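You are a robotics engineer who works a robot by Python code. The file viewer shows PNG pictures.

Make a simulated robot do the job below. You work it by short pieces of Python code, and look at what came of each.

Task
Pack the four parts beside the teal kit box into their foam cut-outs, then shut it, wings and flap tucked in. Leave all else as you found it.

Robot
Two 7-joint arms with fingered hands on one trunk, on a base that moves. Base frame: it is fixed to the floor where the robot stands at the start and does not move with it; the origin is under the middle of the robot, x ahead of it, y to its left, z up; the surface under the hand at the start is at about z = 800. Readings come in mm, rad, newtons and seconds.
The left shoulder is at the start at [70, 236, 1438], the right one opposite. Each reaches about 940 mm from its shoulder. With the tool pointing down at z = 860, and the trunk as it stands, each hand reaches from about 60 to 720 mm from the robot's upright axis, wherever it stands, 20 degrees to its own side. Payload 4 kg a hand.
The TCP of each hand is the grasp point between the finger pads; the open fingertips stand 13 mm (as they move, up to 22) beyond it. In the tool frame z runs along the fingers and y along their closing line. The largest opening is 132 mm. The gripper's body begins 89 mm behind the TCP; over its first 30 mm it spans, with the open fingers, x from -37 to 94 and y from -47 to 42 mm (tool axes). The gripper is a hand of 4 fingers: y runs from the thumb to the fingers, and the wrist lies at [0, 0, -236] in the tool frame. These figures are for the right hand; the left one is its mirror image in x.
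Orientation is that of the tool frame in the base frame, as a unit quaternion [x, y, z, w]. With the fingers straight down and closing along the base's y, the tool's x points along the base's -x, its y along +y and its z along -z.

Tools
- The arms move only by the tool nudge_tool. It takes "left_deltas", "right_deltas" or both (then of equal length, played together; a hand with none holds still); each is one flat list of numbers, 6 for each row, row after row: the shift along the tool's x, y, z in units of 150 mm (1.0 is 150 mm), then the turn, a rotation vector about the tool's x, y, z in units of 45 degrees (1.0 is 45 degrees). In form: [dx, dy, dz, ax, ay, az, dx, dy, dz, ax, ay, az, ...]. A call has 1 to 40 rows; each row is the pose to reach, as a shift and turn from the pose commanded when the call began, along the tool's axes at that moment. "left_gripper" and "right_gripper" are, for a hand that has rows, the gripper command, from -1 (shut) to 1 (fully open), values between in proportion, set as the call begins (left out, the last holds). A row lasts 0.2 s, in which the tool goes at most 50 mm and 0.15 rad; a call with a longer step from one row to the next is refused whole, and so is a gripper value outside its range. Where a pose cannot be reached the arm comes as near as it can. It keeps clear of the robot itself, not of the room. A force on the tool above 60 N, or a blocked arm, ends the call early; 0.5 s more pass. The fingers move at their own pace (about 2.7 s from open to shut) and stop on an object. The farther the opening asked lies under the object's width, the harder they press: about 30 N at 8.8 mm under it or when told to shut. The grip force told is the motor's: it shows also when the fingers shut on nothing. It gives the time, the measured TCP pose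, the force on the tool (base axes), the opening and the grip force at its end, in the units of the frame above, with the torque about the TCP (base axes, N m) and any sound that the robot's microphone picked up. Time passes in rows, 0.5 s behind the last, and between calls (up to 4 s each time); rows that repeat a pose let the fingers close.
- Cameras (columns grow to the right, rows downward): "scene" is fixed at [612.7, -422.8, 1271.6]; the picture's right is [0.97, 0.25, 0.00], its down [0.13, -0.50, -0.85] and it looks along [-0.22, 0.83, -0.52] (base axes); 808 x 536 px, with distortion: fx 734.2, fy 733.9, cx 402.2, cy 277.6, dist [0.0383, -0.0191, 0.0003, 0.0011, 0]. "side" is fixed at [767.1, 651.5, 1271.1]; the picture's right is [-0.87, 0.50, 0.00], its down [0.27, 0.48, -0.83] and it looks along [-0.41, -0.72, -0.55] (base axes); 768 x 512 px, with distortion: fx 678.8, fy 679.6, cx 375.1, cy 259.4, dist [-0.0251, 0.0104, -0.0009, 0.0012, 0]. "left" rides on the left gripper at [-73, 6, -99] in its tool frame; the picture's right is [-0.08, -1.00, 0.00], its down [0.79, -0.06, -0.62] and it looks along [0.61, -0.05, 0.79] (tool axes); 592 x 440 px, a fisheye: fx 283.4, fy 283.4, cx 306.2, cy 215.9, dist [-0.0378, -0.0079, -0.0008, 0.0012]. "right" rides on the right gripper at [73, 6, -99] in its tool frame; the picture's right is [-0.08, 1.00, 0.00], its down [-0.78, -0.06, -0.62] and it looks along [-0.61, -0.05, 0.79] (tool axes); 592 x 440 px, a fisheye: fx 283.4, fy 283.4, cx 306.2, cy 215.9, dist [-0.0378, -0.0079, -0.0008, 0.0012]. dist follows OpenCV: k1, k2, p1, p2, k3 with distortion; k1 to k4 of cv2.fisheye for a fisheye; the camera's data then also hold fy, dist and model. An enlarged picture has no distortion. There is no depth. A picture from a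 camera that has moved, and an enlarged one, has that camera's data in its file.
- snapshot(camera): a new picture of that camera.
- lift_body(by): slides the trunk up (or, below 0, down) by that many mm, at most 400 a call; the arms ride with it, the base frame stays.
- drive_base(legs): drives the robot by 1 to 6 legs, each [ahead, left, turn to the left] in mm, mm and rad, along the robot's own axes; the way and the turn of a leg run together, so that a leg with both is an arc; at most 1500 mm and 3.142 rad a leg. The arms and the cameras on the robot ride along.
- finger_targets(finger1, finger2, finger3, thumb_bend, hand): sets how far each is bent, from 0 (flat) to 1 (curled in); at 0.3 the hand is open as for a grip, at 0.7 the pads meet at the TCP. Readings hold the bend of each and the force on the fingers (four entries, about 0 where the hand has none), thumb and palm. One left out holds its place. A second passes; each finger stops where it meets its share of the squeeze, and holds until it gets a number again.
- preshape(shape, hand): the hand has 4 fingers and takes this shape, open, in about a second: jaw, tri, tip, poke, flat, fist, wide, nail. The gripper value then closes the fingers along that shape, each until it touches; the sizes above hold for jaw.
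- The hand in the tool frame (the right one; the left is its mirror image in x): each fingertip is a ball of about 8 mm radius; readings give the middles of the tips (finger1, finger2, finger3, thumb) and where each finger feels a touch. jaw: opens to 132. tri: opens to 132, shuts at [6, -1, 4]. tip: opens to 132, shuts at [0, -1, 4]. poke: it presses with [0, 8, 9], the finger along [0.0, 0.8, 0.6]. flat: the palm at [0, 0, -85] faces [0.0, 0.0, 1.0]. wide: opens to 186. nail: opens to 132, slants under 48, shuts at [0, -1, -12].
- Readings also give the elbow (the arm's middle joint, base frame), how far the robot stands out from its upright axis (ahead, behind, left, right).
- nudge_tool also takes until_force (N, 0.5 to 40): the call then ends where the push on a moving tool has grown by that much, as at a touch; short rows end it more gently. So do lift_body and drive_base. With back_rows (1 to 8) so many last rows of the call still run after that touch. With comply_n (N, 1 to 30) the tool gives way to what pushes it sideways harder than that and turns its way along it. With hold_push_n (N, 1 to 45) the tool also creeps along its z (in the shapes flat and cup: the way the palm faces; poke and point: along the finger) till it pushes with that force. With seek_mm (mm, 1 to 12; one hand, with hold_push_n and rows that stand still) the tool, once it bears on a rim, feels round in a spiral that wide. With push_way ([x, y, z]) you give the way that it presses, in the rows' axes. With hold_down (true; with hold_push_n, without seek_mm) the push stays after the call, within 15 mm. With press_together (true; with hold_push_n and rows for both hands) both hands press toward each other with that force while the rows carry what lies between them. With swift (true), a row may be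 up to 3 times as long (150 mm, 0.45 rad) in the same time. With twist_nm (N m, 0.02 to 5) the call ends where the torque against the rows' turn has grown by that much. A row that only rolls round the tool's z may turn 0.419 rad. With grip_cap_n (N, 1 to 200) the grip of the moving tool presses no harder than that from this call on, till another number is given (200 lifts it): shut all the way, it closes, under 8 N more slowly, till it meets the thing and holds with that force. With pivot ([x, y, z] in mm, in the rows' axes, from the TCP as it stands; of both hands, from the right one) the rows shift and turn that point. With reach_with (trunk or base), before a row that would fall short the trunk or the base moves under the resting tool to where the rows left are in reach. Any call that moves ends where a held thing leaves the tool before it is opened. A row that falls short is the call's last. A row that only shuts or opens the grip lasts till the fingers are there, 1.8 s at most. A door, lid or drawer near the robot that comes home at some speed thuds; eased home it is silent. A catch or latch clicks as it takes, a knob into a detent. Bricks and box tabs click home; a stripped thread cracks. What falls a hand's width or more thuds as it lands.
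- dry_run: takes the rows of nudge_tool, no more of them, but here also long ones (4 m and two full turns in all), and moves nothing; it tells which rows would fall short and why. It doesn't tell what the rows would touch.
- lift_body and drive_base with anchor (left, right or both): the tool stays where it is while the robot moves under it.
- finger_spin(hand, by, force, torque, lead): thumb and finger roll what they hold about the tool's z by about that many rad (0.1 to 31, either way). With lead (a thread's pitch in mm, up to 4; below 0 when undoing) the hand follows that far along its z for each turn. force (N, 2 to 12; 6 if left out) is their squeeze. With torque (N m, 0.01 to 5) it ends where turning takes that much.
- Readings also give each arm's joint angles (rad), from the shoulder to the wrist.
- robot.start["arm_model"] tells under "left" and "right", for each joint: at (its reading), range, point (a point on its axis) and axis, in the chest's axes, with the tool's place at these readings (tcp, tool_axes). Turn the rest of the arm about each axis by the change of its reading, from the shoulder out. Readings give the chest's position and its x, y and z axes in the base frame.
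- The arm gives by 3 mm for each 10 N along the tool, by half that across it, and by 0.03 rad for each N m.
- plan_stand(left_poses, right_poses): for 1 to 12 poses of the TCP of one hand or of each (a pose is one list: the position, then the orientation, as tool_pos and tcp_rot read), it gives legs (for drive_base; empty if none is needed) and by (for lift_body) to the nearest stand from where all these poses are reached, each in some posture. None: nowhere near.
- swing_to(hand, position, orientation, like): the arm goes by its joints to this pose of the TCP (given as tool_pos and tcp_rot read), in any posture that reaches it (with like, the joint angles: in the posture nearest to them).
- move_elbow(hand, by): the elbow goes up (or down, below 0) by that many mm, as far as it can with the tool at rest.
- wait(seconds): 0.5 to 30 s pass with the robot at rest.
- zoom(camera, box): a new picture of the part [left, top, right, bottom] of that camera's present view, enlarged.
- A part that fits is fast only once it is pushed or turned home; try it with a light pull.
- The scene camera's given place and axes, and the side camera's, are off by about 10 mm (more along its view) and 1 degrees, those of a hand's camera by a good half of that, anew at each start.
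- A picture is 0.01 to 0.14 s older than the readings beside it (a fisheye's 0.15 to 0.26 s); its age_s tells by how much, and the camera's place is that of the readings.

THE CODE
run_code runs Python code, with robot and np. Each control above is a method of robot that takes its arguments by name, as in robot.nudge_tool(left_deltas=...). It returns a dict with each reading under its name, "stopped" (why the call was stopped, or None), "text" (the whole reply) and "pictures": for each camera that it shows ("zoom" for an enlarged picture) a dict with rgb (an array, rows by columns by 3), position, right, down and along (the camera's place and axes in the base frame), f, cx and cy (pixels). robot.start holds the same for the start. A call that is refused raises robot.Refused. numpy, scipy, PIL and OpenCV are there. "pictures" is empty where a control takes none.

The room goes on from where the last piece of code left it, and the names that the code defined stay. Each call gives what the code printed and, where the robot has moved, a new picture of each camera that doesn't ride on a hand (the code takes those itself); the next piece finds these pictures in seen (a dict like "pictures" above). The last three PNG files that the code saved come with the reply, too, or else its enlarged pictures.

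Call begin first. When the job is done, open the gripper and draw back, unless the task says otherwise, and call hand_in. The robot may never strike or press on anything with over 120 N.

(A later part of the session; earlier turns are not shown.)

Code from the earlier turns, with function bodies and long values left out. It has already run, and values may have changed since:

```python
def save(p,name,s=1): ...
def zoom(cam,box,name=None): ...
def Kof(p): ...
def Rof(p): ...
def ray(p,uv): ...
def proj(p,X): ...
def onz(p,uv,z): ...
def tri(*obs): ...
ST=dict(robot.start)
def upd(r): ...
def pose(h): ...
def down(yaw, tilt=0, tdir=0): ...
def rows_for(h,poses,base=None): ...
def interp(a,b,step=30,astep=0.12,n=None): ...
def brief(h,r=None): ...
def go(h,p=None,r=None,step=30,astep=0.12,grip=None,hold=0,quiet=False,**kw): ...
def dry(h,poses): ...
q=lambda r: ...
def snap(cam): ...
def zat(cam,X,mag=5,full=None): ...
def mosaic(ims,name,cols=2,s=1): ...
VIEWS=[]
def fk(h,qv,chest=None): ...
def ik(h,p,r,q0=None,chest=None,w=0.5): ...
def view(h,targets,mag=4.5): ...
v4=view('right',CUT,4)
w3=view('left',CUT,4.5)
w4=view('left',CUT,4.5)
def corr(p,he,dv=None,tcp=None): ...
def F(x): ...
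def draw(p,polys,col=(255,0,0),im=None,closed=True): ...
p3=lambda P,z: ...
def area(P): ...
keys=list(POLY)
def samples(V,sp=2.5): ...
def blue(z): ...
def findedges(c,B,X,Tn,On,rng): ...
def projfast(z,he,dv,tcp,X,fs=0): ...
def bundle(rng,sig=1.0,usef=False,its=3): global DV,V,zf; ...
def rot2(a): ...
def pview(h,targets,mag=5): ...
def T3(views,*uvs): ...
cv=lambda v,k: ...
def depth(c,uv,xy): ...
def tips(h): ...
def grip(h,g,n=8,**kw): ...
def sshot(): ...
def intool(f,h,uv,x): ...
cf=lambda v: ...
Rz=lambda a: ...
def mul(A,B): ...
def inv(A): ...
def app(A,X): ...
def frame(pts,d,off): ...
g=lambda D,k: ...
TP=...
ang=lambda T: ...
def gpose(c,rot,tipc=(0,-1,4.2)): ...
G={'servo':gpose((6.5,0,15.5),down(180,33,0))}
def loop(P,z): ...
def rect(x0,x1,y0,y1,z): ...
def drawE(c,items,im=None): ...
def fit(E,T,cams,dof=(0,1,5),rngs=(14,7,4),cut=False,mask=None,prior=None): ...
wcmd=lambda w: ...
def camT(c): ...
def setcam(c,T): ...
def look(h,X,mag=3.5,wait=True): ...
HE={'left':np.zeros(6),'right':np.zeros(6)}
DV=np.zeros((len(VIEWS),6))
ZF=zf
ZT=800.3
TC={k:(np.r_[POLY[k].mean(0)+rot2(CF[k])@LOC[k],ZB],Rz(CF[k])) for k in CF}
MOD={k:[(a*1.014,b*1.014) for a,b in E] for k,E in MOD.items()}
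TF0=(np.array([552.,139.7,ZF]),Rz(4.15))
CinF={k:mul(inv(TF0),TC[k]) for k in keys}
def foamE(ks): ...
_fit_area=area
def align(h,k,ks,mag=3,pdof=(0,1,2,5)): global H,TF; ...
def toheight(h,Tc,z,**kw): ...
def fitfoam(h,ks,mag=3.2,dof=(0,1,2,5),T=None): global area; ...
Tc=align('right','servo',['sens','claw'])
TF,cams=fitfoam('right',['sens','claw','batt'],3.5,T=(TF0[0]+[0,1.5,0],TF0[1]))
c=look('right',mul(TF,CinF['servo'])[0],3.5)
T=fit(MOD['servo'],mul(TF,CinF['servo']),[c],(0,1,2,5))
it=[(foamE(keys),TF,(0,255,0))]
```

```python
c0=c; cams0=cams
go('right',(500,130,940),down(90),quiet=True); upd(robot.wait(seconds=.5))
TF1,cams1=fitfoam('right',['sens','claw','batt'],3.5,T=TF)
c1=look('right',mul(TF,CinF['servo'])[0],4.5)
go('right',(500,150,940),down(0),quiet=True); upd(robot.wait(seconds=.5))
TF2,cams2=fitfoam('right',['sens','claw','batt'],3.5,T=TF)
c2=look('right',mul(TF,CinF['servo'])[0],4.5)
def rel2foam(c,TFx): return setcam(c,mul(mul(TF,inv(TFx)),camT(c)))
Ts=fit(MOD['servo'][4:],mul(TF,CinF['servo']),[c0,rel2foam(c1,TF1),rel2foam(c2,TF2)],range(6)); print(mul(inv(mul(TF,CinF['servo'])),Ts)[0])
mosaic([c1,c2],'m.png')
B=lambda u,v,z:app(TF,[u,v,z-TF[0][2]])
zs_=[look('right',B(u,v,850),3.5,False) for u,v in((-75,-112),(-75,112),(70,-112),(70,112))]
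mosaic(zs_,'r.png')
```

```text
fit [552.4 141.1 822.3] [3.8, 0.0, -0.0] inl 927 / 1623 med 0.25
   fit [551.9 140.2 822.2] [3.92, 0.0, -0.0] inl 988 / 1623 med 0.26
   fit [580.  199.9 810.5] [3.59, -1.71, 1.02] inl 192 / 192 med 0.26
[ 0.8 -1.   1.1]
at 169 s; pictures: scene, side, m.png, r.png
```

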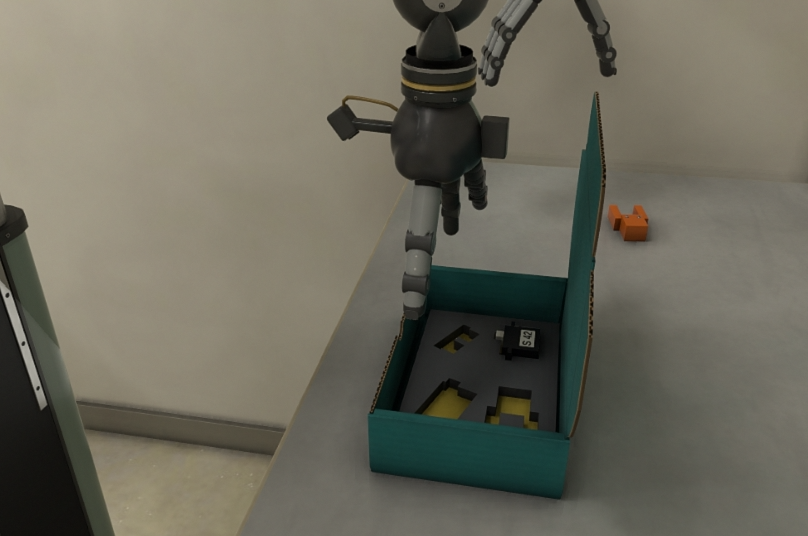

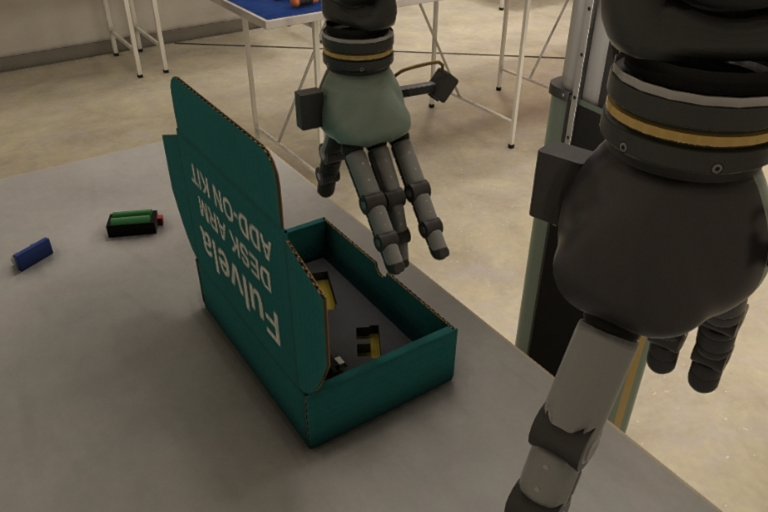

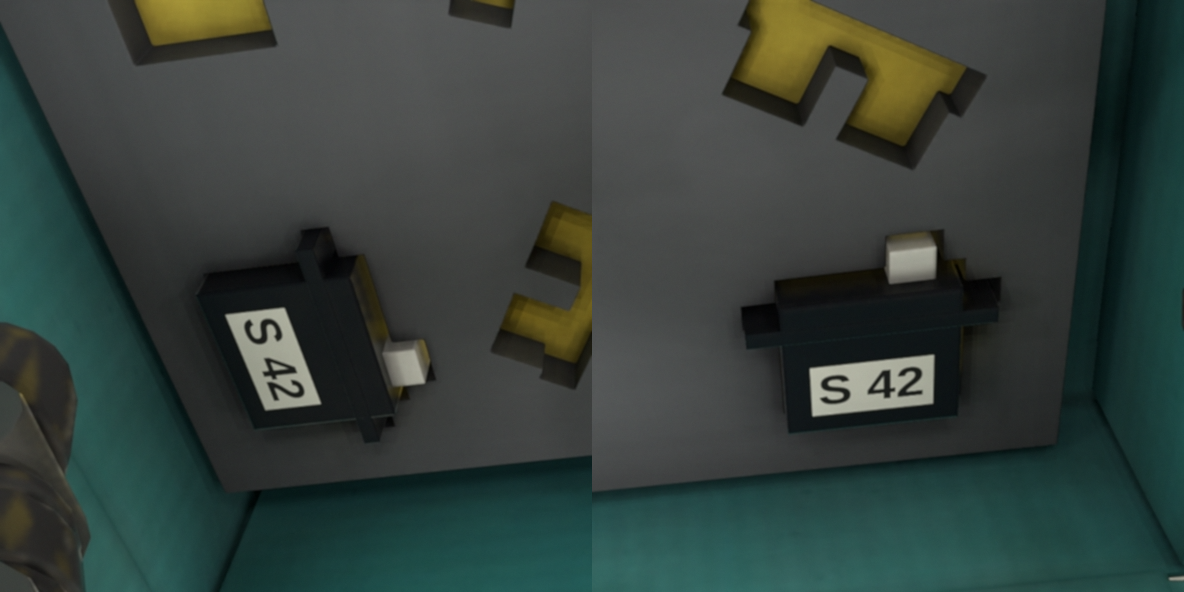

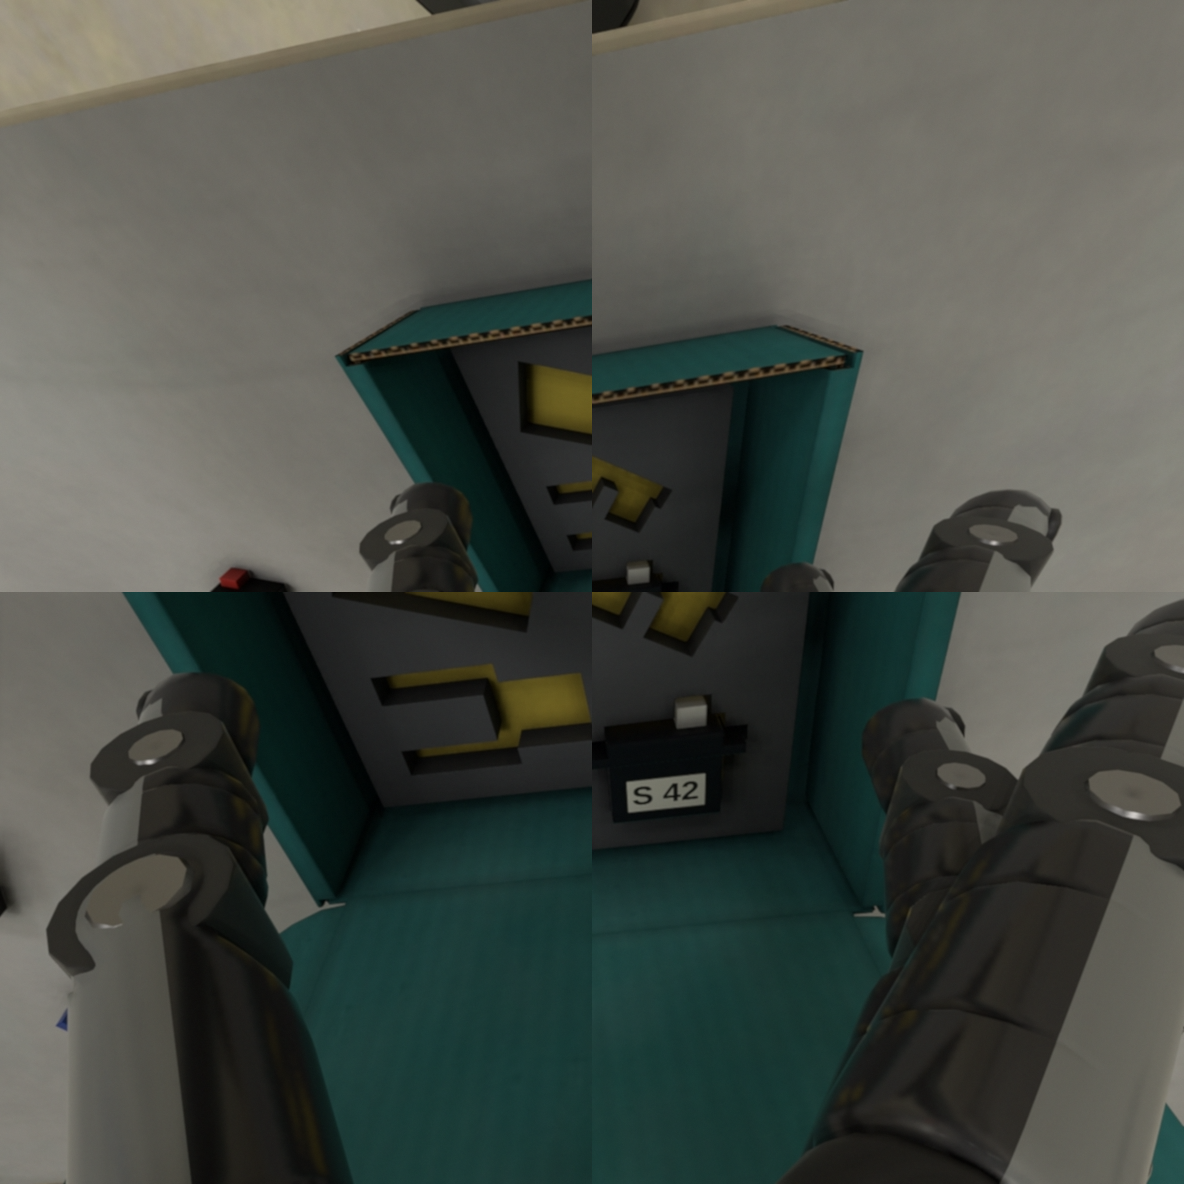

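```python
cfv=lambda v:corr(v['full'],HE[v['h']],DV[[id(x) for x in VIEWS].index(id(v))],v['full']['tcp'][0])
old=[tri((cfv(VIEWS[0]),(293/2,289/2)),(cfv(VIEWS[1]),(495/1.5,18/1.5)),(cv(v4,'batt'),(19,572)),(cfv(w3),(126,558-440))),tri((cfv(VIEWS[0]),(926/2,201/2)),(cfv(VIEWS[1]),(531/1.5,411/1.5)),(cfv(w3),(485,564-440)),(cfv(w4),(997-592,693-440)))]
print('old rim in foam frame',[app(inv(TF0),o[0]) for o in old],old)
ZR=np.mean([o[0][2] for o in old])
print('foam corners',app(inv(TF0),np.array([onz(cv(VIEWS[1],'batt'),(447,26),ZF),onz(cv(VIEWS[1],'sens'),(1030-592,447),ZF),onz(cv(VIEWS[1],'servo'),(227,1037-592),ZF),onz(cv(VIEWS[1],'claw'),(692-592,759-592),ZF)])))
zr=TF2[0][2]+ZR-ZF
print('new rim',app(inv(TF2),np.array([onz(zs_[0],(336,356),zr),onz(zs_[1],(863-592,351),zr)])))
print('inner',app(inv(TF2),np.array([onz(zs_[0],(360,364),zr),onz(zs_[1],(832-592,369),zr),onz(zs_[2],(338,895-592),zr),onz(zs_[3],(866-592,905-592),zr)])))
go('right',(480,-100,960),down(60),quiet=True)
upd(robot.preshape(shape='jaw',hand='right'))
upd(robot.preshape(shape='tip',hand='left'))
TP['claw']=(np.r_[TP['claw'][0][:2],ZT],TP['claw'][1])
for yaw in (0,180,90,-90):
  for tilt,td in((0,0),(33,0)):
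    Gc=gpose((0,0,16),down(yaw,tilt,td)); p,r=mul(TP['claw'],Gc); x,e,P=ik('left',p,r); print(yaw,tilt,p,np.round(x,2).tolist(),round(e,1),P[3],P[4],P[5])
Gc=gpose((1,0,16),down(0,33,0))
for a in(3.6,-40,40,-70):
    p,r=mul((np.array([620,500,ZT]),Rz(a)),Gc); x,e,P=ik('left',p,r); print(a,p,np.round(x,2).tolist(),round(e,1),P[3],P[4],P[5])
p,r=mul(TC['claw'],Gc); x,e,P=ik('left',p,r); print(p,np.round(x,2).tolist(),round(e,1),P[3],P[4],P[5])
```

```text
old rim in foam frame [array([ -85.6, -123.1,   42.8]), array([-82.7, 125.1,  42.4])] [(array([475.5,  10.7, 864.4]), [1.2, 0.7, 1.0, 0.9]), (array([460.5, 258.5, 864. ]), [0.5, 0.7, 0.5, 0.9])]
foam corners [[ -70.9 -104.1    0. ]
 [ -68.9  104.7    0. ]
 [  70.6  103.7    0. ]
 [  68.9 -105.     0. ]]
new rim [[ -84.6 -122.2   42.6]
 [ -84.6  128.4   42.6]]
inner [[ -80.6 -115.2   42.6]
 [ -80.8  120.1   42.6]
 [  72.1 -112.8   42.6]
 [  72.8  120.8   42.6]]
0 0 [690.4 516.6 820.5] [1.12, 0.8, -1.56, 0.87, -1.13, -0.03, 0.29] 0.0 [ 436.1  505.7 1256. ] [ 690.5  519.2 1135.2] [ 690.3  516.6 1056.8]
0 33 [692.6 517.1 819.8] [1.27, 0.4, -2.54, 0.4, -1.14, 0.96, 0.4] 79.5 [ 503.5  395.5 1248.9] [ 738.9  458.2 1106.8] [ 731.4  517.1 1055.6]
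180 0 [690.  518.5 820.5] [1.44, 0.74, -2.33, 1.02, -0.76, 0.32, -2.46] 0.0 [ 464.3  496.  1313.6] [ 679.4  496.4 1131.3] [ 690.   518.6 1056.8]
180 33 [692.2 519.  819.8] [1.27, 0.4, -2.54, 0.4, -1.14, 0.96, -2.75] 79.8 [ 503.1  396.3 1248.8] [ 738.4  459.7 1106.8] [ 730.7  518.7 1055.7]
90 0 [691.2 517.8 820.5] [0.99, 0.78, -1.24, 0.8, -1.22, -0.22, 1.71] 0.0 [ 428.   501.3 1233.1] [ 689.6  534.8 1133.3] [ 691.1  517.8 1056.8]
90 33 [693.2 518.2 819.3] [1.27, 0.4, -2.54, 0.4, -1.14, 0.96, 1.97] 80.2 [ 503.3  395.8 1248.6] [ 738.6  458.9 1106.6] [ 731.2  517.8 1055.4]
-90 0 [689.2 517.3 820.5] [1.27, 0.8, -1.91, 0.94, -0.99, 0.14, -1.12] 0.0 [ 446.6  506.1 1282.2] [ 686.8  506.6 1134.4] [ 689.2  517.4 1056.8]
-90 33 [691.6 517.9 820.4] [1.27, 0.4, -2.54, 0.4, -1.14, 0.96, -1.18] 79.0 [ 503.4  396.  1249.1] [ 738.7  459.  1107. ] [ 730.9  517.9 1055.9]
3.6 [618.7 500.9 819.8] [1.26, 1.27, -2.24, 1.73, -0.05, -0.43, -2.89] 0.0 [ 313.4  601.4 1312.2] [ 456.4  522.2 1082.4] [ 490.2  492.9 1018. ]
-40 [619.7 501.6 819.8] [1.09, 0.95, -2.54, 0.87, 0.58, 0.62, -2.97] 80.7 [ 377.7  550.4 1248.2] [ 489.8  654.3 1011.2] [550.3 652.  961.3]
40 [618.4 499.9 819.8] [1.4, 1.01, -2.34, 1.75, -0.51, -0.79, -1.87] 0.0 [ 394.   560.6 1314.3] [ 520.3  439.  1093.4] [ 519.8  417.3 1018. ]
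-70 [620.5 501.6 819.8] [0.77, 0.71, -2.54, 0.06, 1.19, 1.04, -2.68] 34.2 [ 371.4  491.3 1156. ] [ 524.1  681.7 1014.6] [595.9 654.6 998.4]
[583.9 111.2 829.8] [1.31, 0.21, -2.21, 1.83, -1.01, -1.0, -1.46] 0.0 [ 526.7  325.1 1261.8] [ 487.5   97.9 1099.5] [ 455.5  103.2 1028.1]
at 173 s; pictures: scene, side
```

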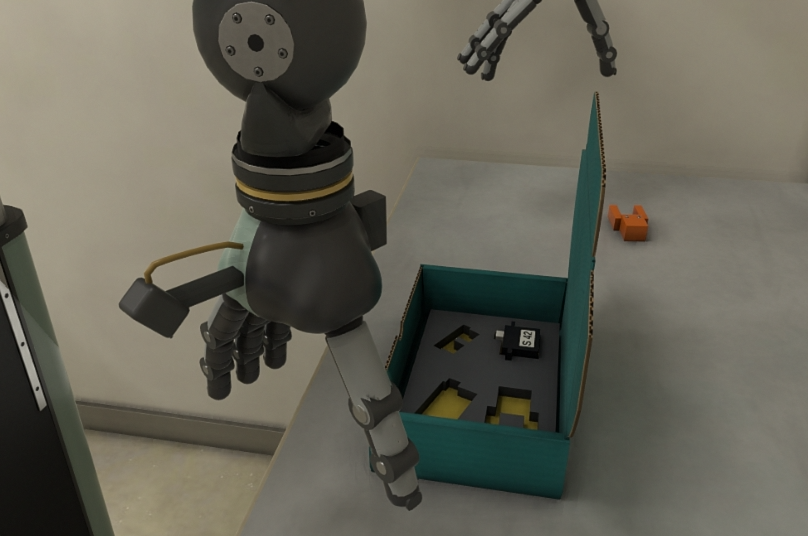

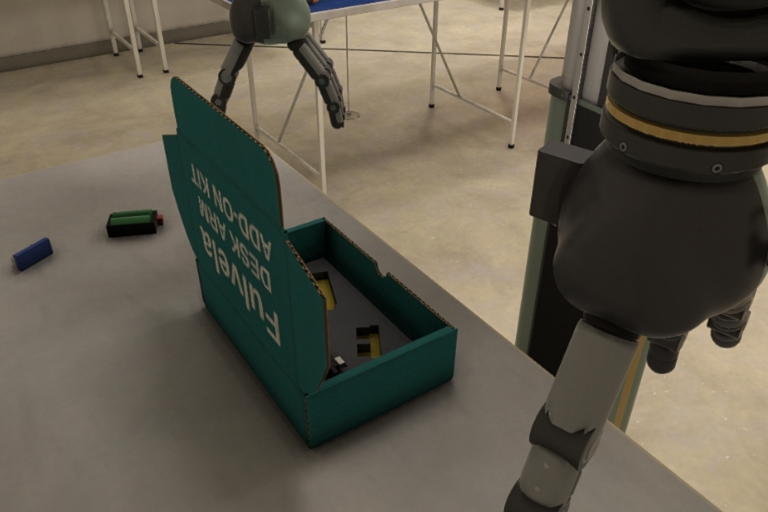

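```python
TF=TF2
Gv=gpose((0,1,13),down(90))
p,r=mul(TP['claw'],Gv)
go('left',(620,510,960),down(200),grip=wcmd(50),quiet=True)
go('left',p+[0,0,80],r,quiet=True); go('left',p+[0,0,30],r,step=15)
c=look('left',app(TP['claw'],[0,-15,18]),2.2); T=fit(MOD['claw'],TP['claw'],[c],(0,1,2,5))
save(drawE(c,[(MOD['claw'],T,(0,0,255))]),'m.png'); print(TP['claw'][0],ST['stands out'])
```

```text
left p [692.  516.4 851.4] y [0.974, 0.226, 0.003] z [0.003, 0.0, -1.0] F [-0.4, -0.7, -0.3] w 49.9 g 0.0 q [1.17, 0.87, -1.55, 0.99, -1.18, -0.06, 1.9] stop None
   fit [693.2 517.8 803.8] [-167.88, 0.0, -0.0] inl 224 / 254 med 0.45
[690.2 517.5 800.3] [681.0, 288.0, 549.0, 463.0]
at 182 s; pictures: scene, side, m.png
```

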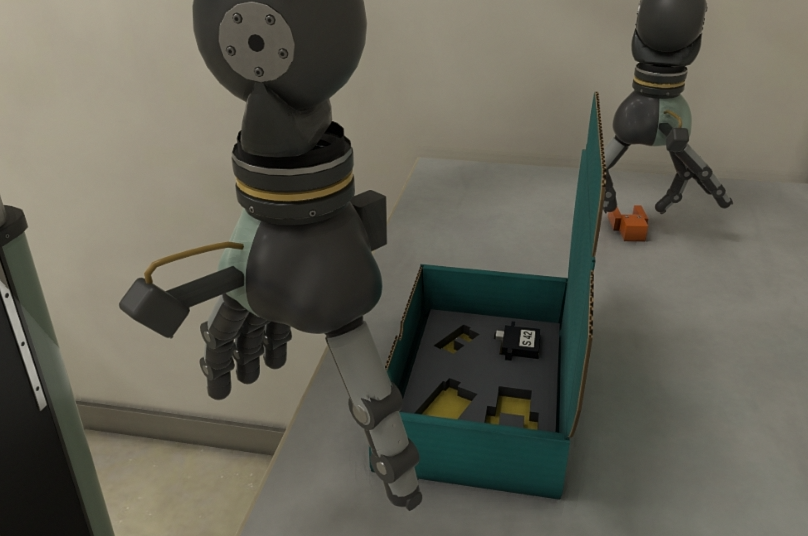

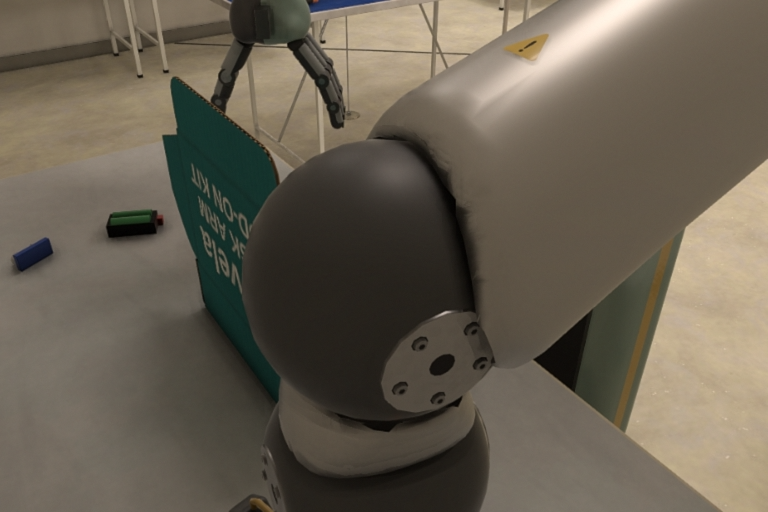

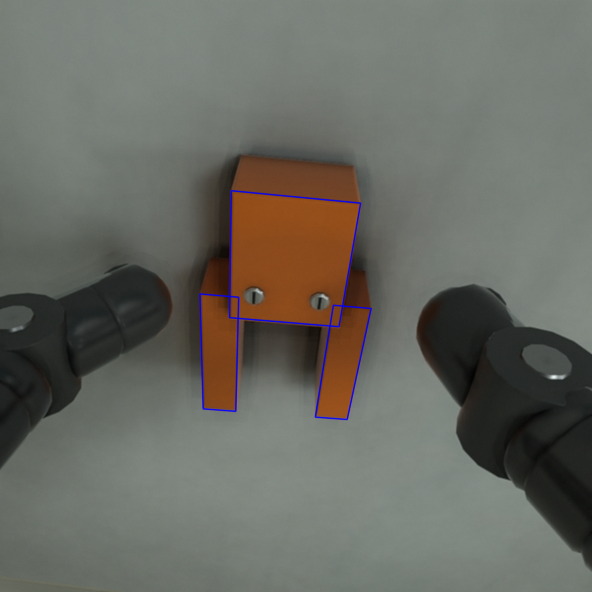

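```python
T=fit(MOD['claw'],(np.r_[T[0][:2]+[0.4,1.5],801.5],T[1]),[c],(0,1,5))
Gv=gpose((0,1,13),down(90),(0,-1,4))
p,r=mul(T,Gv); go('left',p,r,step=8,until_force=6)
grip('left',-1,10,grip_cap_n=14); tips('left')
upd(robot.finger_targets(finger1=0,finger3=0,hand='left')); tips('left')
p0=pose('left')[0]
go('left',p0+[0,0,40],step=10)
c=look('left',app(T,[0,-15,58]),2.2); save(c,'m.png')
Hc=inv(Gv); Tn=(np.array([650,480,801.5]),Rz(35))
p,r=mul(Tn,Gv); print(p,p0)
go('left',p+[0,0,40],r,astep=.1)
go('left',np.r_[p[:2],p0[2]+6],r,step=10)
go('left',np.r_[p[:2],p0[2]-2],r,step=1,until_force=2)
```

```text
fit [692.6 519.6 801.5] [-168.1, 0.0, -0.0] inl 174 / 254 med 1.09
left p [694.7 518.6 817.9] y [0.977, 0.211, -0.009] z [-0.008, -0.004, -1.0] F [0.0, 0.2, 0.6] w 49.9 g 0.0 q [1.14, 0.79, -1.62, 0.85, -1.11, 0.01, 1.85] stop None
  bend [0.24, 0.64, 0.27, 0.62] w 23.9 tips [[-23.6, 79.5, 2.8], [0.0, 17.9, 4.0], [22.8, 78.0, 3.3], [-0.1, -22.5, 3.0]] ff [0.0, 12.8, 0.0, 0.0, 12.8, 0.1] g 14.8 tip
  bend [0.07, 0.64, 0.06, 0.62] w 106.2 tips [[-22.6, 96.8, -8.6], [0.0, 17.9, 4.0], [22.8, 97.8, -9.2], [-0.1, -22.5, 3.0]] ff [0.1, 12.9, 0.0, 0.0, 12.8, 0.0] g 12.9 fingers
left p [694.4 517.4 857.8] y [0.978, 0.208, -0.004] z [-0.004, 0.001, -1.0] F [0.2, 0.6, -0.9] w 107.6 g 12.9 q [1.2, 0.87, -1.59, 0.98, -1.19, -0.03, 1.89] stop None
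[648.6 480.2 818.5] [694.6 518.7 818. ]
left p [647.3 480.6 856.7] y [-0.817, -0.577, -0.001] z [0.002, -0.001, -1.0] F [-0.3, 1.3, -0.9] w 107.6 g 12.8 q [1.47, 0.95, -2.1, 1.38, -0.95, 0.04, -0.49] stop None
left p [647.5 481.7 824.8] y [-0.819, -0.573, 0.001] z [0.001, -0.003, -1.0] F [0.8, -0.1, -1.1] w 107.6 g 12.7 q [1.39, 0.9, -2.1, 1.3, -0.89, 0.06, -0.52] stop None
left p [649.  479.5 816. ] y [-0.82, -0.572, -0.002] z [-0.002, 0.005, -1.0] F [-0.1, 0.4, 0.9] w 107.6 g 13.1 q [1.37, 0.88, -2.1, 1.27, -0.88, 0.05, -0.52] stop None
at 199 s; pictures: scene, side, m.png
```

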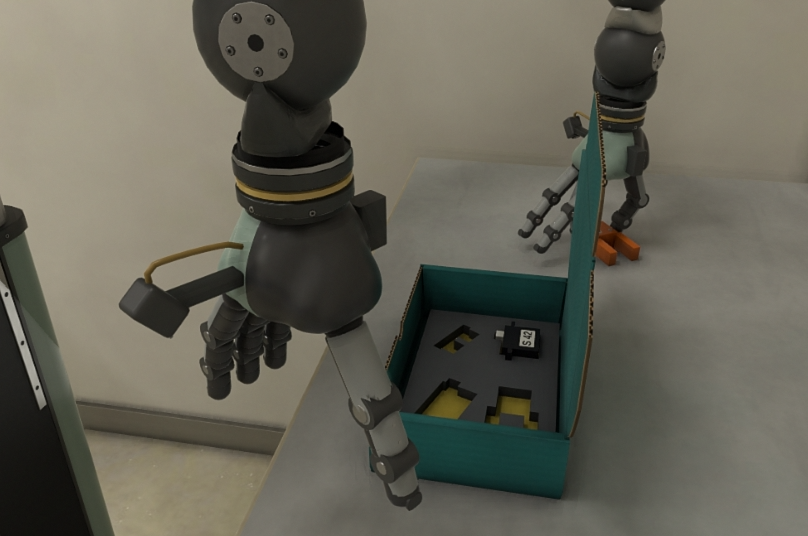

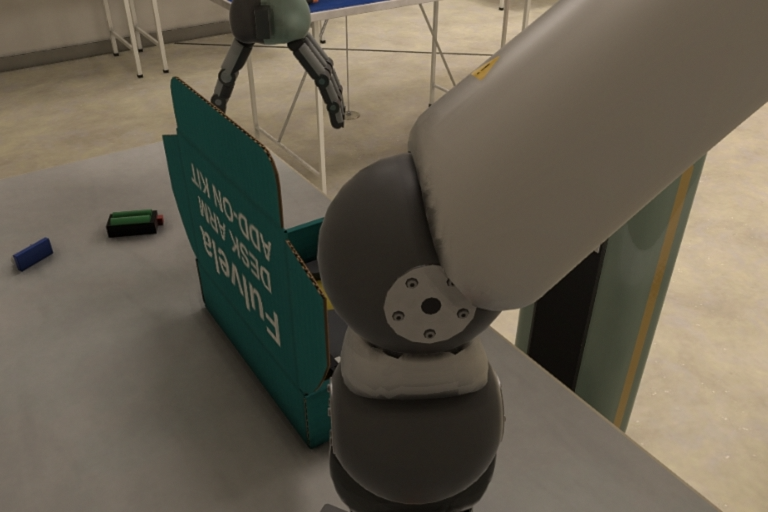

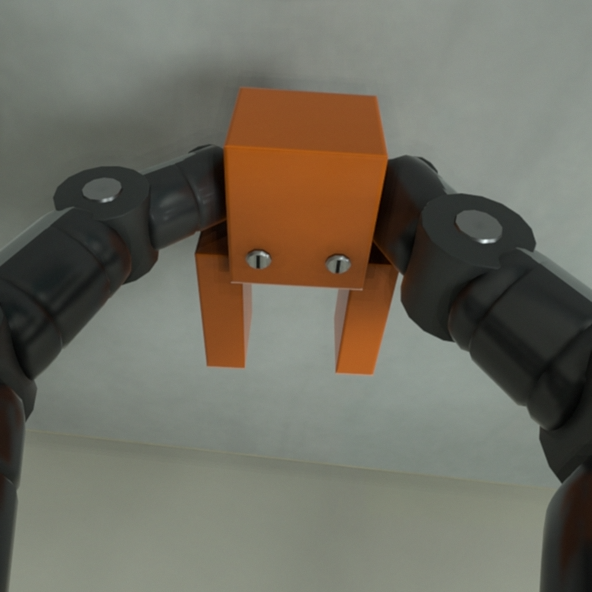

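```python
go('left',pose('left')[0]+[0,0,-1.5],step=.7,until_force=2)
grip('left',wcmd(48),6); tips('left')
go('left',pose('left')[0]+[0,0,50],step=15)
c=look('left',app(Tn,[0,-15,18]),2.5); Ta=fit(MOD['claw'],Tn,[c],(0,1,5),(30,14,7,4)); ca=c
G['claw']=gpose((0.8,0,16),down(0,33,0),(0,-1.5,3.8))
p,r=mul(Ta,G['claw'])
go('left',p+[0,0,55],r,quiet=True); go('left',p+[0,0,28],r,step=15); tips('left')
c=look('left',app(Ta,[0,-15,18]),2.2); T=fit(MOD['claw'],Ta,[c],(0,1,2,5),(20,10,4))
mosaic([drawE(ca,[(MOD['claw'],Ta,(0,0,255))]),drawE(c,[(MOD['claw'],T,(0,0,255))])],'m.png')
```

```text
left p [649.5 479.3 815.8] y [-0.82, -0.572, -0.002] z [-0.002, 0.005, -1.0] F [-0.2, -0.1, 1.6] w 107.5 g 13.1 q [1.37, 0.88, -2.1, 1.27, -0.88, 0.06, -0.52] stop stopped in row 3 (left hand): the force on the tool changed by as much as was asked; the commanded pose now lies on the row's line, as far along as the tool got
  bend [0.01, 0.56, 0.02, 0.55] w 47.6 tips [[-23.6, 102.2, -12.0], [0.2, 32.4, 5.5], [23.1, 101.9, -11.6], [0.6, -32.6, 3.0]] ff [0.1, 0.1, 0.1, 0.0, 0.1, 0.0] g 0.1 tip
left p [649.3 480.5 866.1] y [-0.819, -0.573, -0.003] z [-0.001, 0.007, -1.0] F [-0.1, -0.1, 0.0] w 48.0 g 0.0 q [1.47, 0.96, -2.07, 1.39, -0.99, 0.03, -0.5] stop None
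   fit [649.7 481.4 801.5] [35.51, 0.0, -0.0] inl 226 / 254 med 0.5
left p [647.1 480.9 848.2] y [-0.58, 0.815, -0.008] z [0.448, 0.311, -0.838] F [-0.1, -0.1, -0.3] w 48.0 g 0.0 q [1.37, 1.08, -2.16, 1.79, -0.59, -0.79, -2.0] stop None
  bend [0.01, 0.56, 0.02, 0.55] w 48.0 tips [[-23.6, 102.2, -12.0], [0.2, 32.4, 5.5], [23.1, 101.9, -11.6], [0.6, -32.6, 3.0]] ff [0.1, 0.0, 0.0, 0.1, 0.1, 0.1] g 0.0 tip
   fit [649.  481.  802.5] [35.4, 0.0, -0.0] inl 204 / 254 med 0.3
at 209 s; pictures: scene, side, m.png
```

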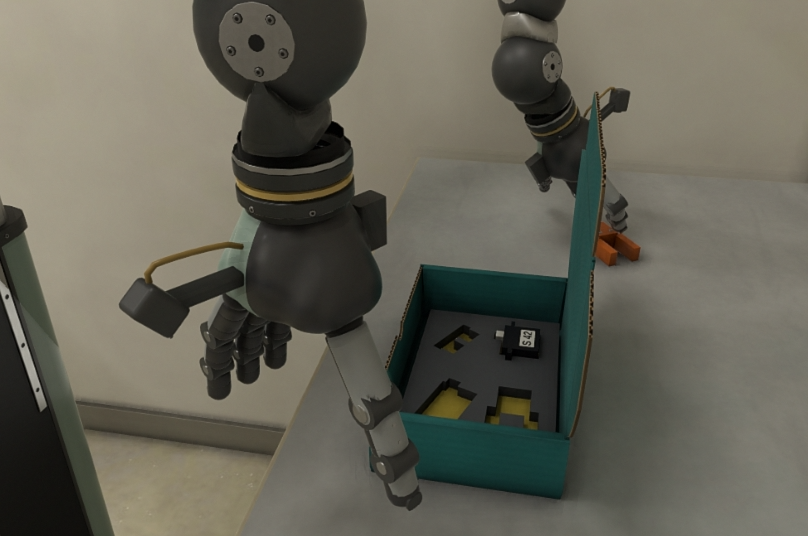

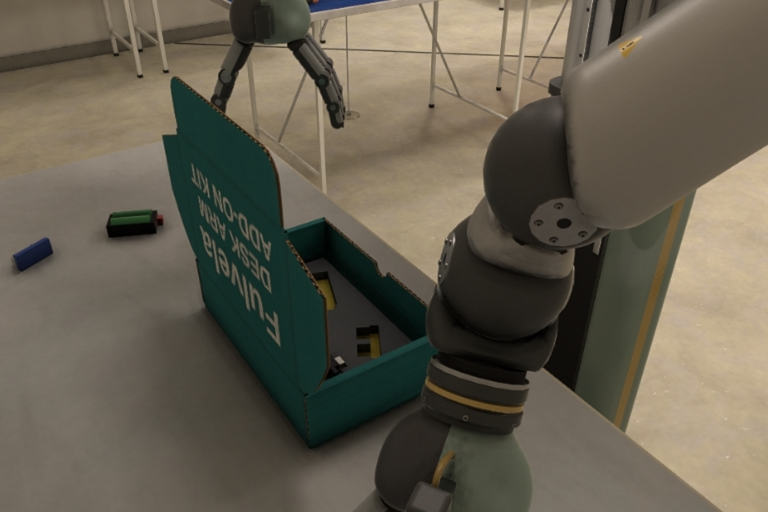

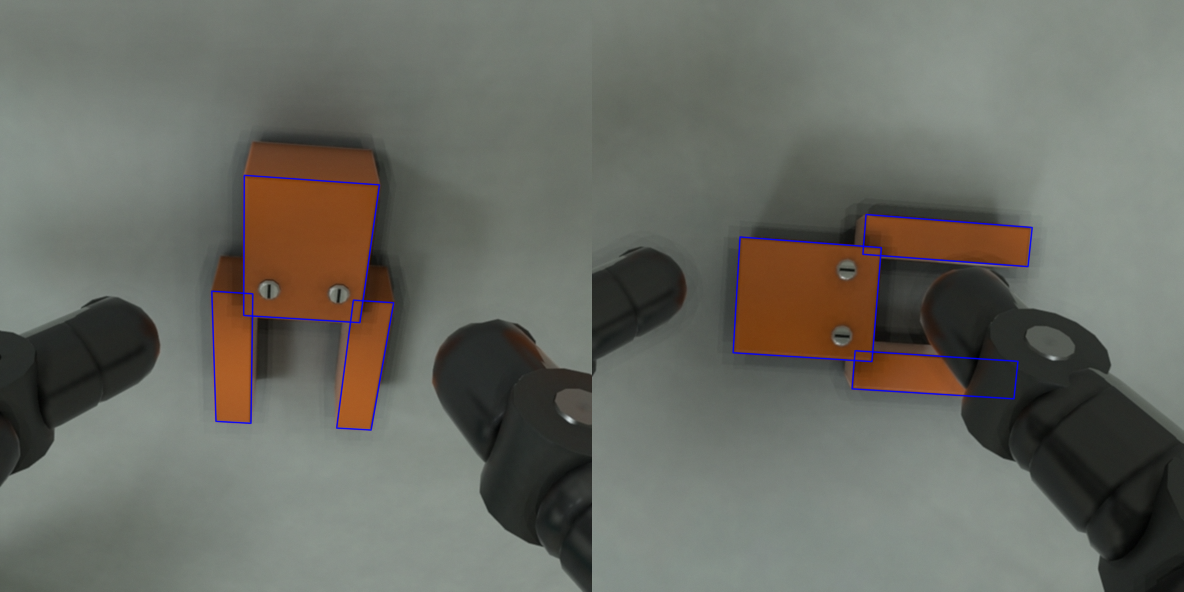

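```python
p,r=mul(T,G['claw']); go('left',p+[0,0,10],r,step=8,until_force=3)
c=look('left',app(T,[0,-15,18]),2.2); T=fit(MOD['claw'],T,[c],(0,1,2,5),(8,4)); print(mul(inv(c['tcp']),T)[0],inv(G['claw'])[0])
p,r=mul(T,G['claw']); go('left',p,r,step=3,until_force=2)
c=look('left',app(T,[0,-15,18]),2.2); T=fit(MOD['claw'],T,[c],(0,1,2,5),(8,4)); print(mul(inv(c['tcp']),T)[0],inv(G['claw'])[0])
grip('left',-1,8,grip_cap_n=18); tips('left')
upd(robot.finger_targets(finger1=0,finger3=0,hand='left')); upd(robot.wait(seconds=1)); tips('left')
c1=look('left',app(T,[0,-15,18]),2.2); T=fit(MOD['claw'],T,[c1],(0,1,2,5),(10,4)); H=mul(inv(c1['tcp']),T); print(H[0])
go('left',pose('left')[0]+[0,0,30],step=8)
c2=look('left',app(T,[0,-15,48]),2.2); T2=fit(MOD['claw'],mul(c2['tcp'],H),[c2],range(6),(14,8,4))
mosaic([c,drawE(c1,[(MOD['claw'],T,(0,0,255))]),drawE(c2,[(MOD['claw'],mul(c2['tcp'],H),(0,0,255))]),c2['full']],'m.png')
```

```text
left p [648.9 481.  831.4] y [-0.581, 0.814, 0.002] z [0.443, 0.319, -0.838] F [0.8, -0.3, -1.3] w 48.0 g 0.0 q [1.33, 1.04, -2.17, 1.74, -0.55, -0.79, -2.01] stop None
   fit [650.6 480.8 802.1] [35.48, 0.0, -0.0] inl 190 / 254 med 0.39
[14.8 -1.3 25.4] [ 9.4 -1.5 16.8]
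left p [648.9 480.1 821. ] y [-0.581, 0.814, -0.005] z [0.446, 0.312, -0.839] F [0.3, 0.0, 0.5] w 48.0 g 0.0 q [1.31, 1.03, -2.17, 1.72, -0.51, -0.78, -2.02] stop None
   fit [651.1 480.  802.7] [35.25, 0.0, -0.0] inl 177 / 254 med 0.42
[ 8.8 -1.6 16.6] [ 9.4 -1.5 16.8]
  bend [0.23, 0.62, 0.24, 0.61] w 30.3 tips [[-22.6, 81.0, 2.2], [-0.8, 20.9, 5.2], [22.5, 80.2, 1.7], [0.6, -23.4, 3.2]] ff [0.0, 15.8, 1.2, 0.0, 15.8, 0.1] g 18.2 tip
  bend [0.0, 0.62, 0.01, 0.61] w 116.2 tips [[-23.1, 104.3, -13.8], [-0.8, 20.9, 5.2], [22.6, 103.6, -13.1], [0.6, -23.4, 3.2]] ff [0.0, 15.9, 0.0, 0.0, 15.8, 0.1] g 15.7 fingers
   fit [649.5 480.7 804.1] [35.15, 0.0, -0.0] inl 120 / 254 med 0.48
[ 8.9 -2.4 15.6]
left p [647.8 482.1 852.3] y [-0.583, 0.813, -0.004] z [0.445, 0.314, -0.839] F [0.7, -0.3, -1.1] w 116.2 g 16.2 q [1.37, 1.08, -2.14, 1.79, -0.6, -0.78, -2.0] stop None
   fit [648.7 482.8 833.8] [35.06, -0.31, 0.73] inl 192 / 254 med 0.27
at 219 s; pictures: scene, side, m.png
```

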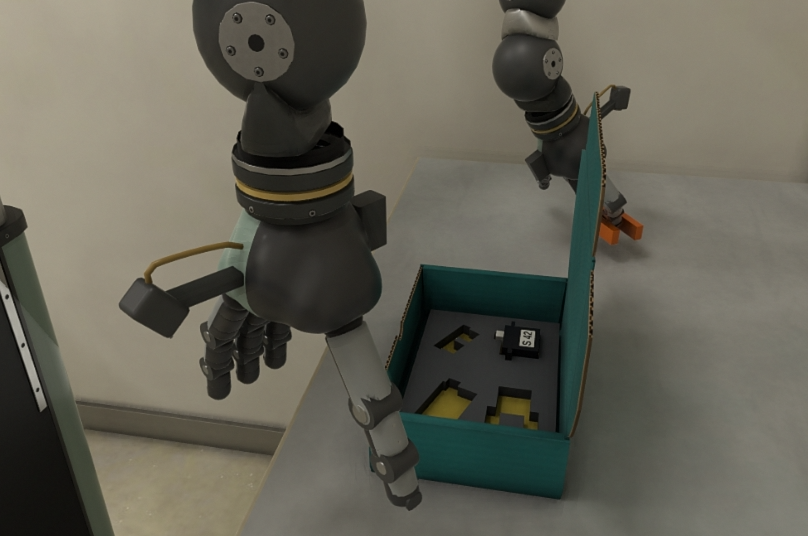

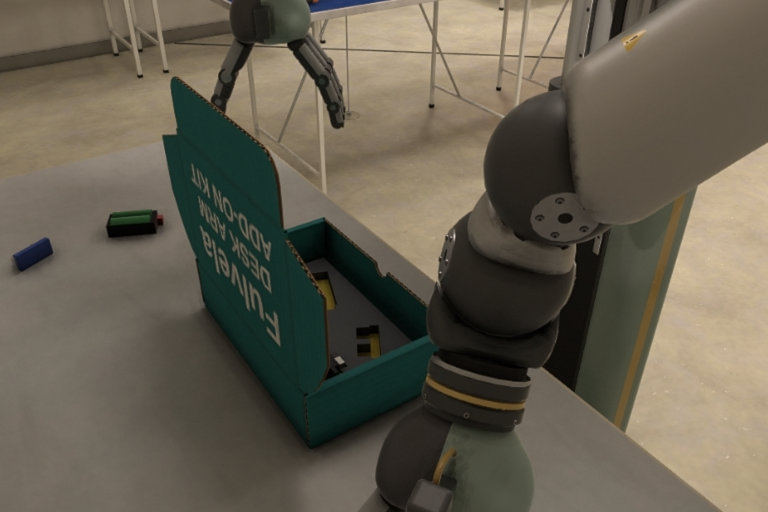

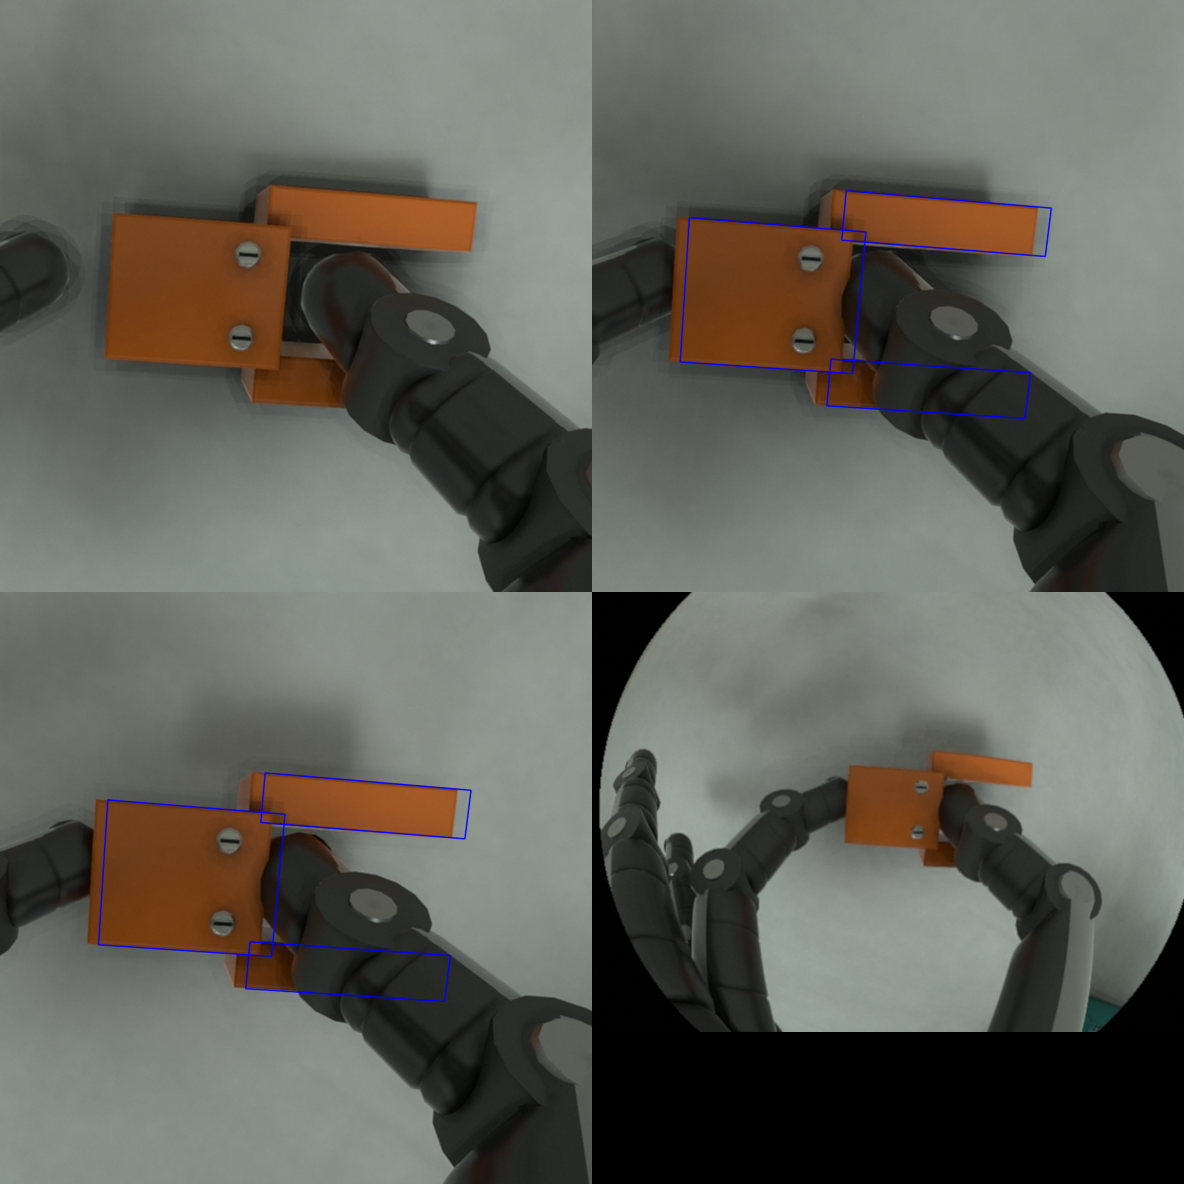

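```python
T2=fit(MOD['claw'],(T2[0],Rz(ang(T2))),[c2],(0,1,2,5),(6,4)); H=mul(inv(c2['tcp']),T2); print(H[0])
go('right',(540,-220,960),down(100),quiet=True)
TF0_orig=TF0
def fitfoam(h,ks,mag=3.2,dof=(0,1,2,5),T=None):
    global area
    T=T or TF; cams=[look(h,app(mul(T,CinF[k]),[0,0,11]),mag,wait=False) for k in ks]; E=foamE(ks)
    area=lambda P:1.0
    try: T2=fit(E,T,cams,dof,(16,8,4),cut=True)
    finally: area=_fit_area
    assert np.linalg.norm(T2[0]-T[0])<5,'foam fit jumped'
    return T2,cams
Tc=mul(TF,CinF['claw']); p,r=mul(Tc,inv(H))
go('left',(620,470,940),quiet=True)
go('left',(520,380,945),step=25,astep=.08,quiet=True)
go('left',(520,p[1],930),r,step=25,astep=.08,quiet=True)
go('left',p+[-2,0,75],r,step=15); print(ST['left_elbow'])
Tc=align('left','claw',['sens','batt'],2.2)
```

```text
fit [648.6 482.6 833.7] [35.1, 0.0, -0.0] inl 188 / 254 med 0.3
[ 9.2  0.  16. ]
left p [582.3 111.3 904.6] y [-0.061, 0.998, -0.005] z [0.542, 0.028, -0.84] F [1.0, -0.1, -0.7] w 116.1 g 15.3 q [1.6, 0.09, -2.29, 2.07, -1.18, -0.82, -1.06] stop None
[547.9, 284.9, 1351.8]
   fit [582.7 111.1 886.1] [3.04, 0.1, -0.15] inl 157 / 254 med 0.49
   fit [551.1 141.4 821.2] [3.71, 0.0, -0.0] inl 200 / 590 med 0.27
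part in cut-out frame [-1.52, -0.59, 76.24] [-0.11, 0.1, -0.14] (foam top at 11.3)  H [ 9.1 -0.1 15.7]
at 230 s; pictures: scene, side, m.png
```

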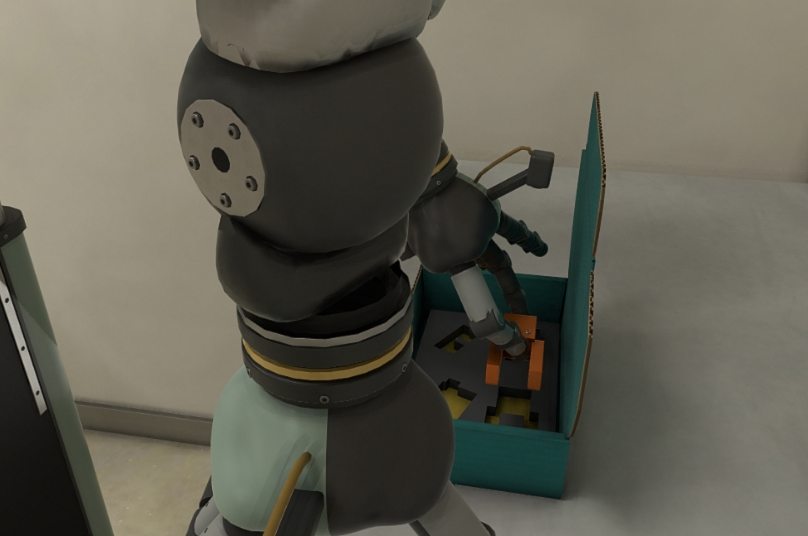

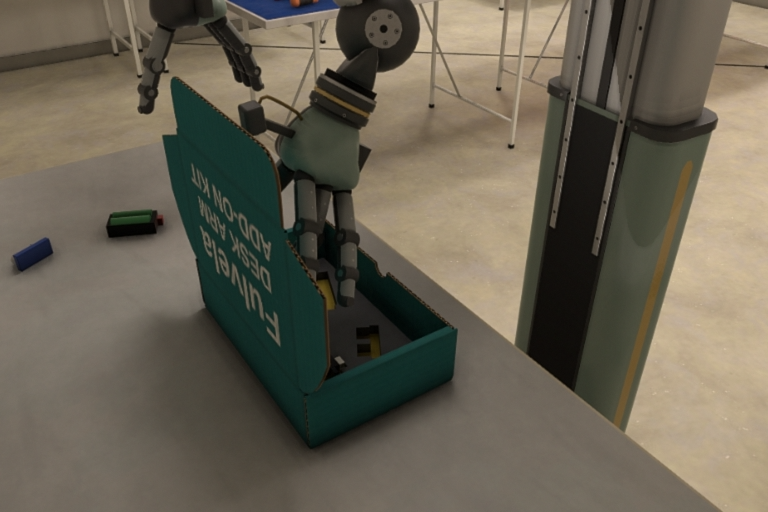

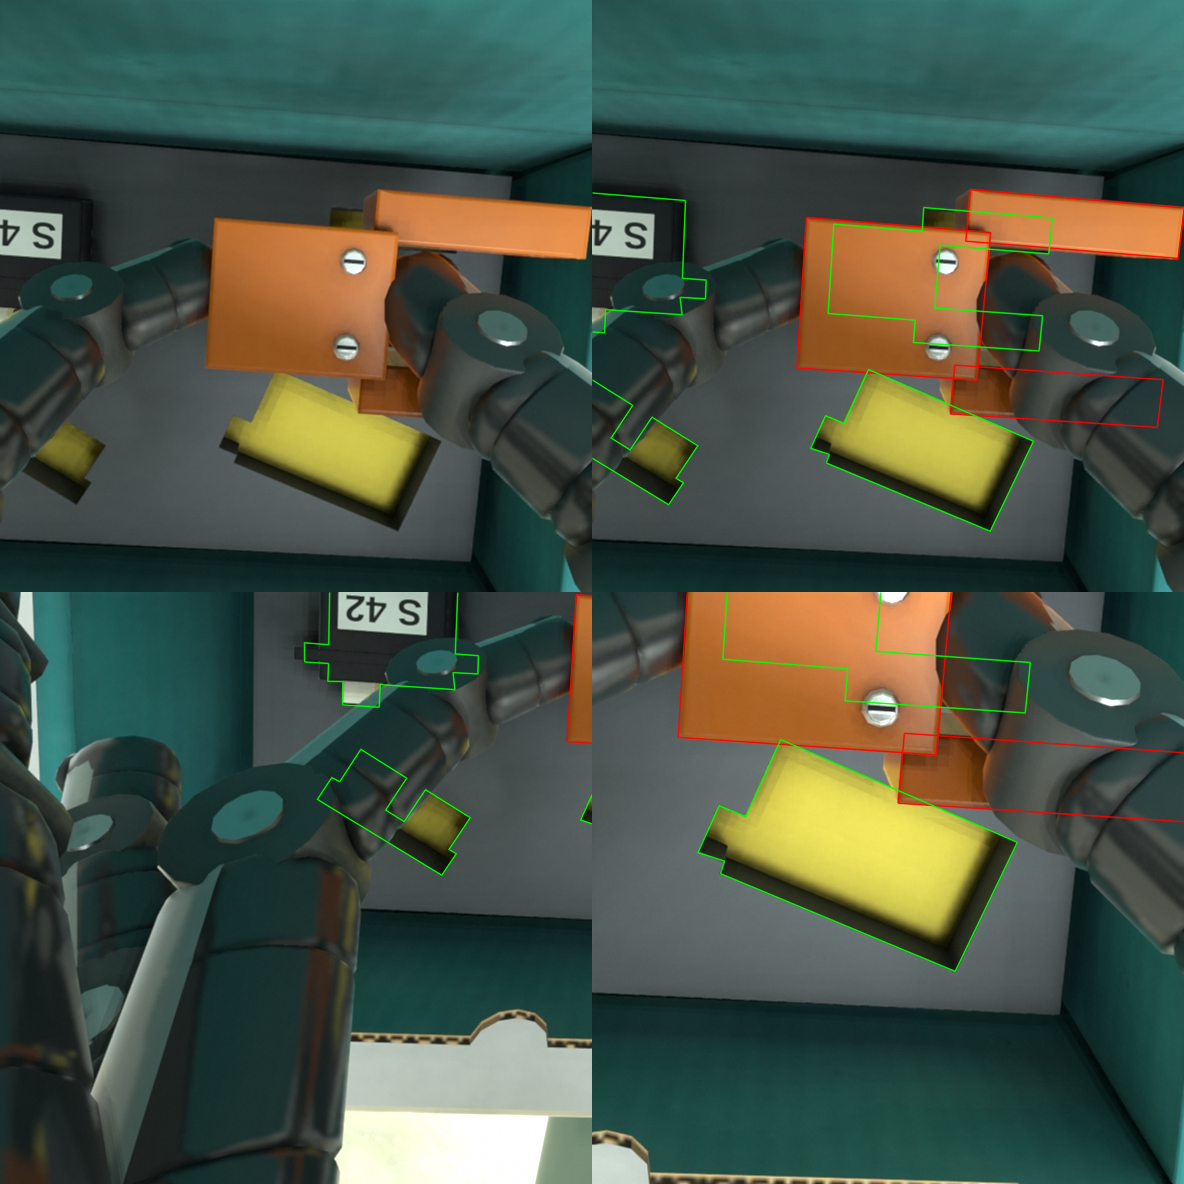

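```python
toheight('left',Tc,25,step=8,until_force=3)
Tc=align('left','claw',['sens','batt'],2.0)
toheight('left',Tc,15,step=4,until_force=2)
Tc=align('left','claw',['sens','batt'],2.0)
```

```text
left p [582.3 113.  854.9] y [-0.061, 0.998, -0.005] z [0.542, 0.028, -0.84] F [1.3, 0.1, -0.3] w 116.1 g 15.3 q [1.42, 0.18, -2.23, 1.95, -1.13, -0.95, -1.27] stop None
   fit [583.  112.9 836.7] [3.05, 0.1, -0.04] inl 165 / 254 med 0.51
   fit [549.5 142.4 822.9] [3.74, 0.0, -0.0] inl 194 / 590 med 0.44
part in cut-out frame [0.41, 0.12, 25.12] [-0.13, 0.1, -0.03] (foam top at 11.3)  H [ 9.  -0.1 15.5]
left p [583.5 111.  842.7] y [-0.06, 0.998, -0.003] z [0.547, 0.03, -0.836] F [-0.3, 1.2, -0.7] w 116.1 g 15.6 q [1.4, 0.17, -2.25, 1.92, -1.1, -0.96, -1.3] stop None
   fit [584.7 111.2 824.9] [3.1, -0.37, 0.08] inl 162 / 254 med 0.52
   fit [551.2 140.7 821.7] [3.77, 0.0, -0.0] inl 162 / 590 med 0.46
part in cut-out frame [0.4, 0.12, 14.52] [-0.11, -0.37, 0.06] (foam top at 11.3)  H [ 9.  -0.1 15.6]
at 235 s; pictures: scene, side, m.png
```

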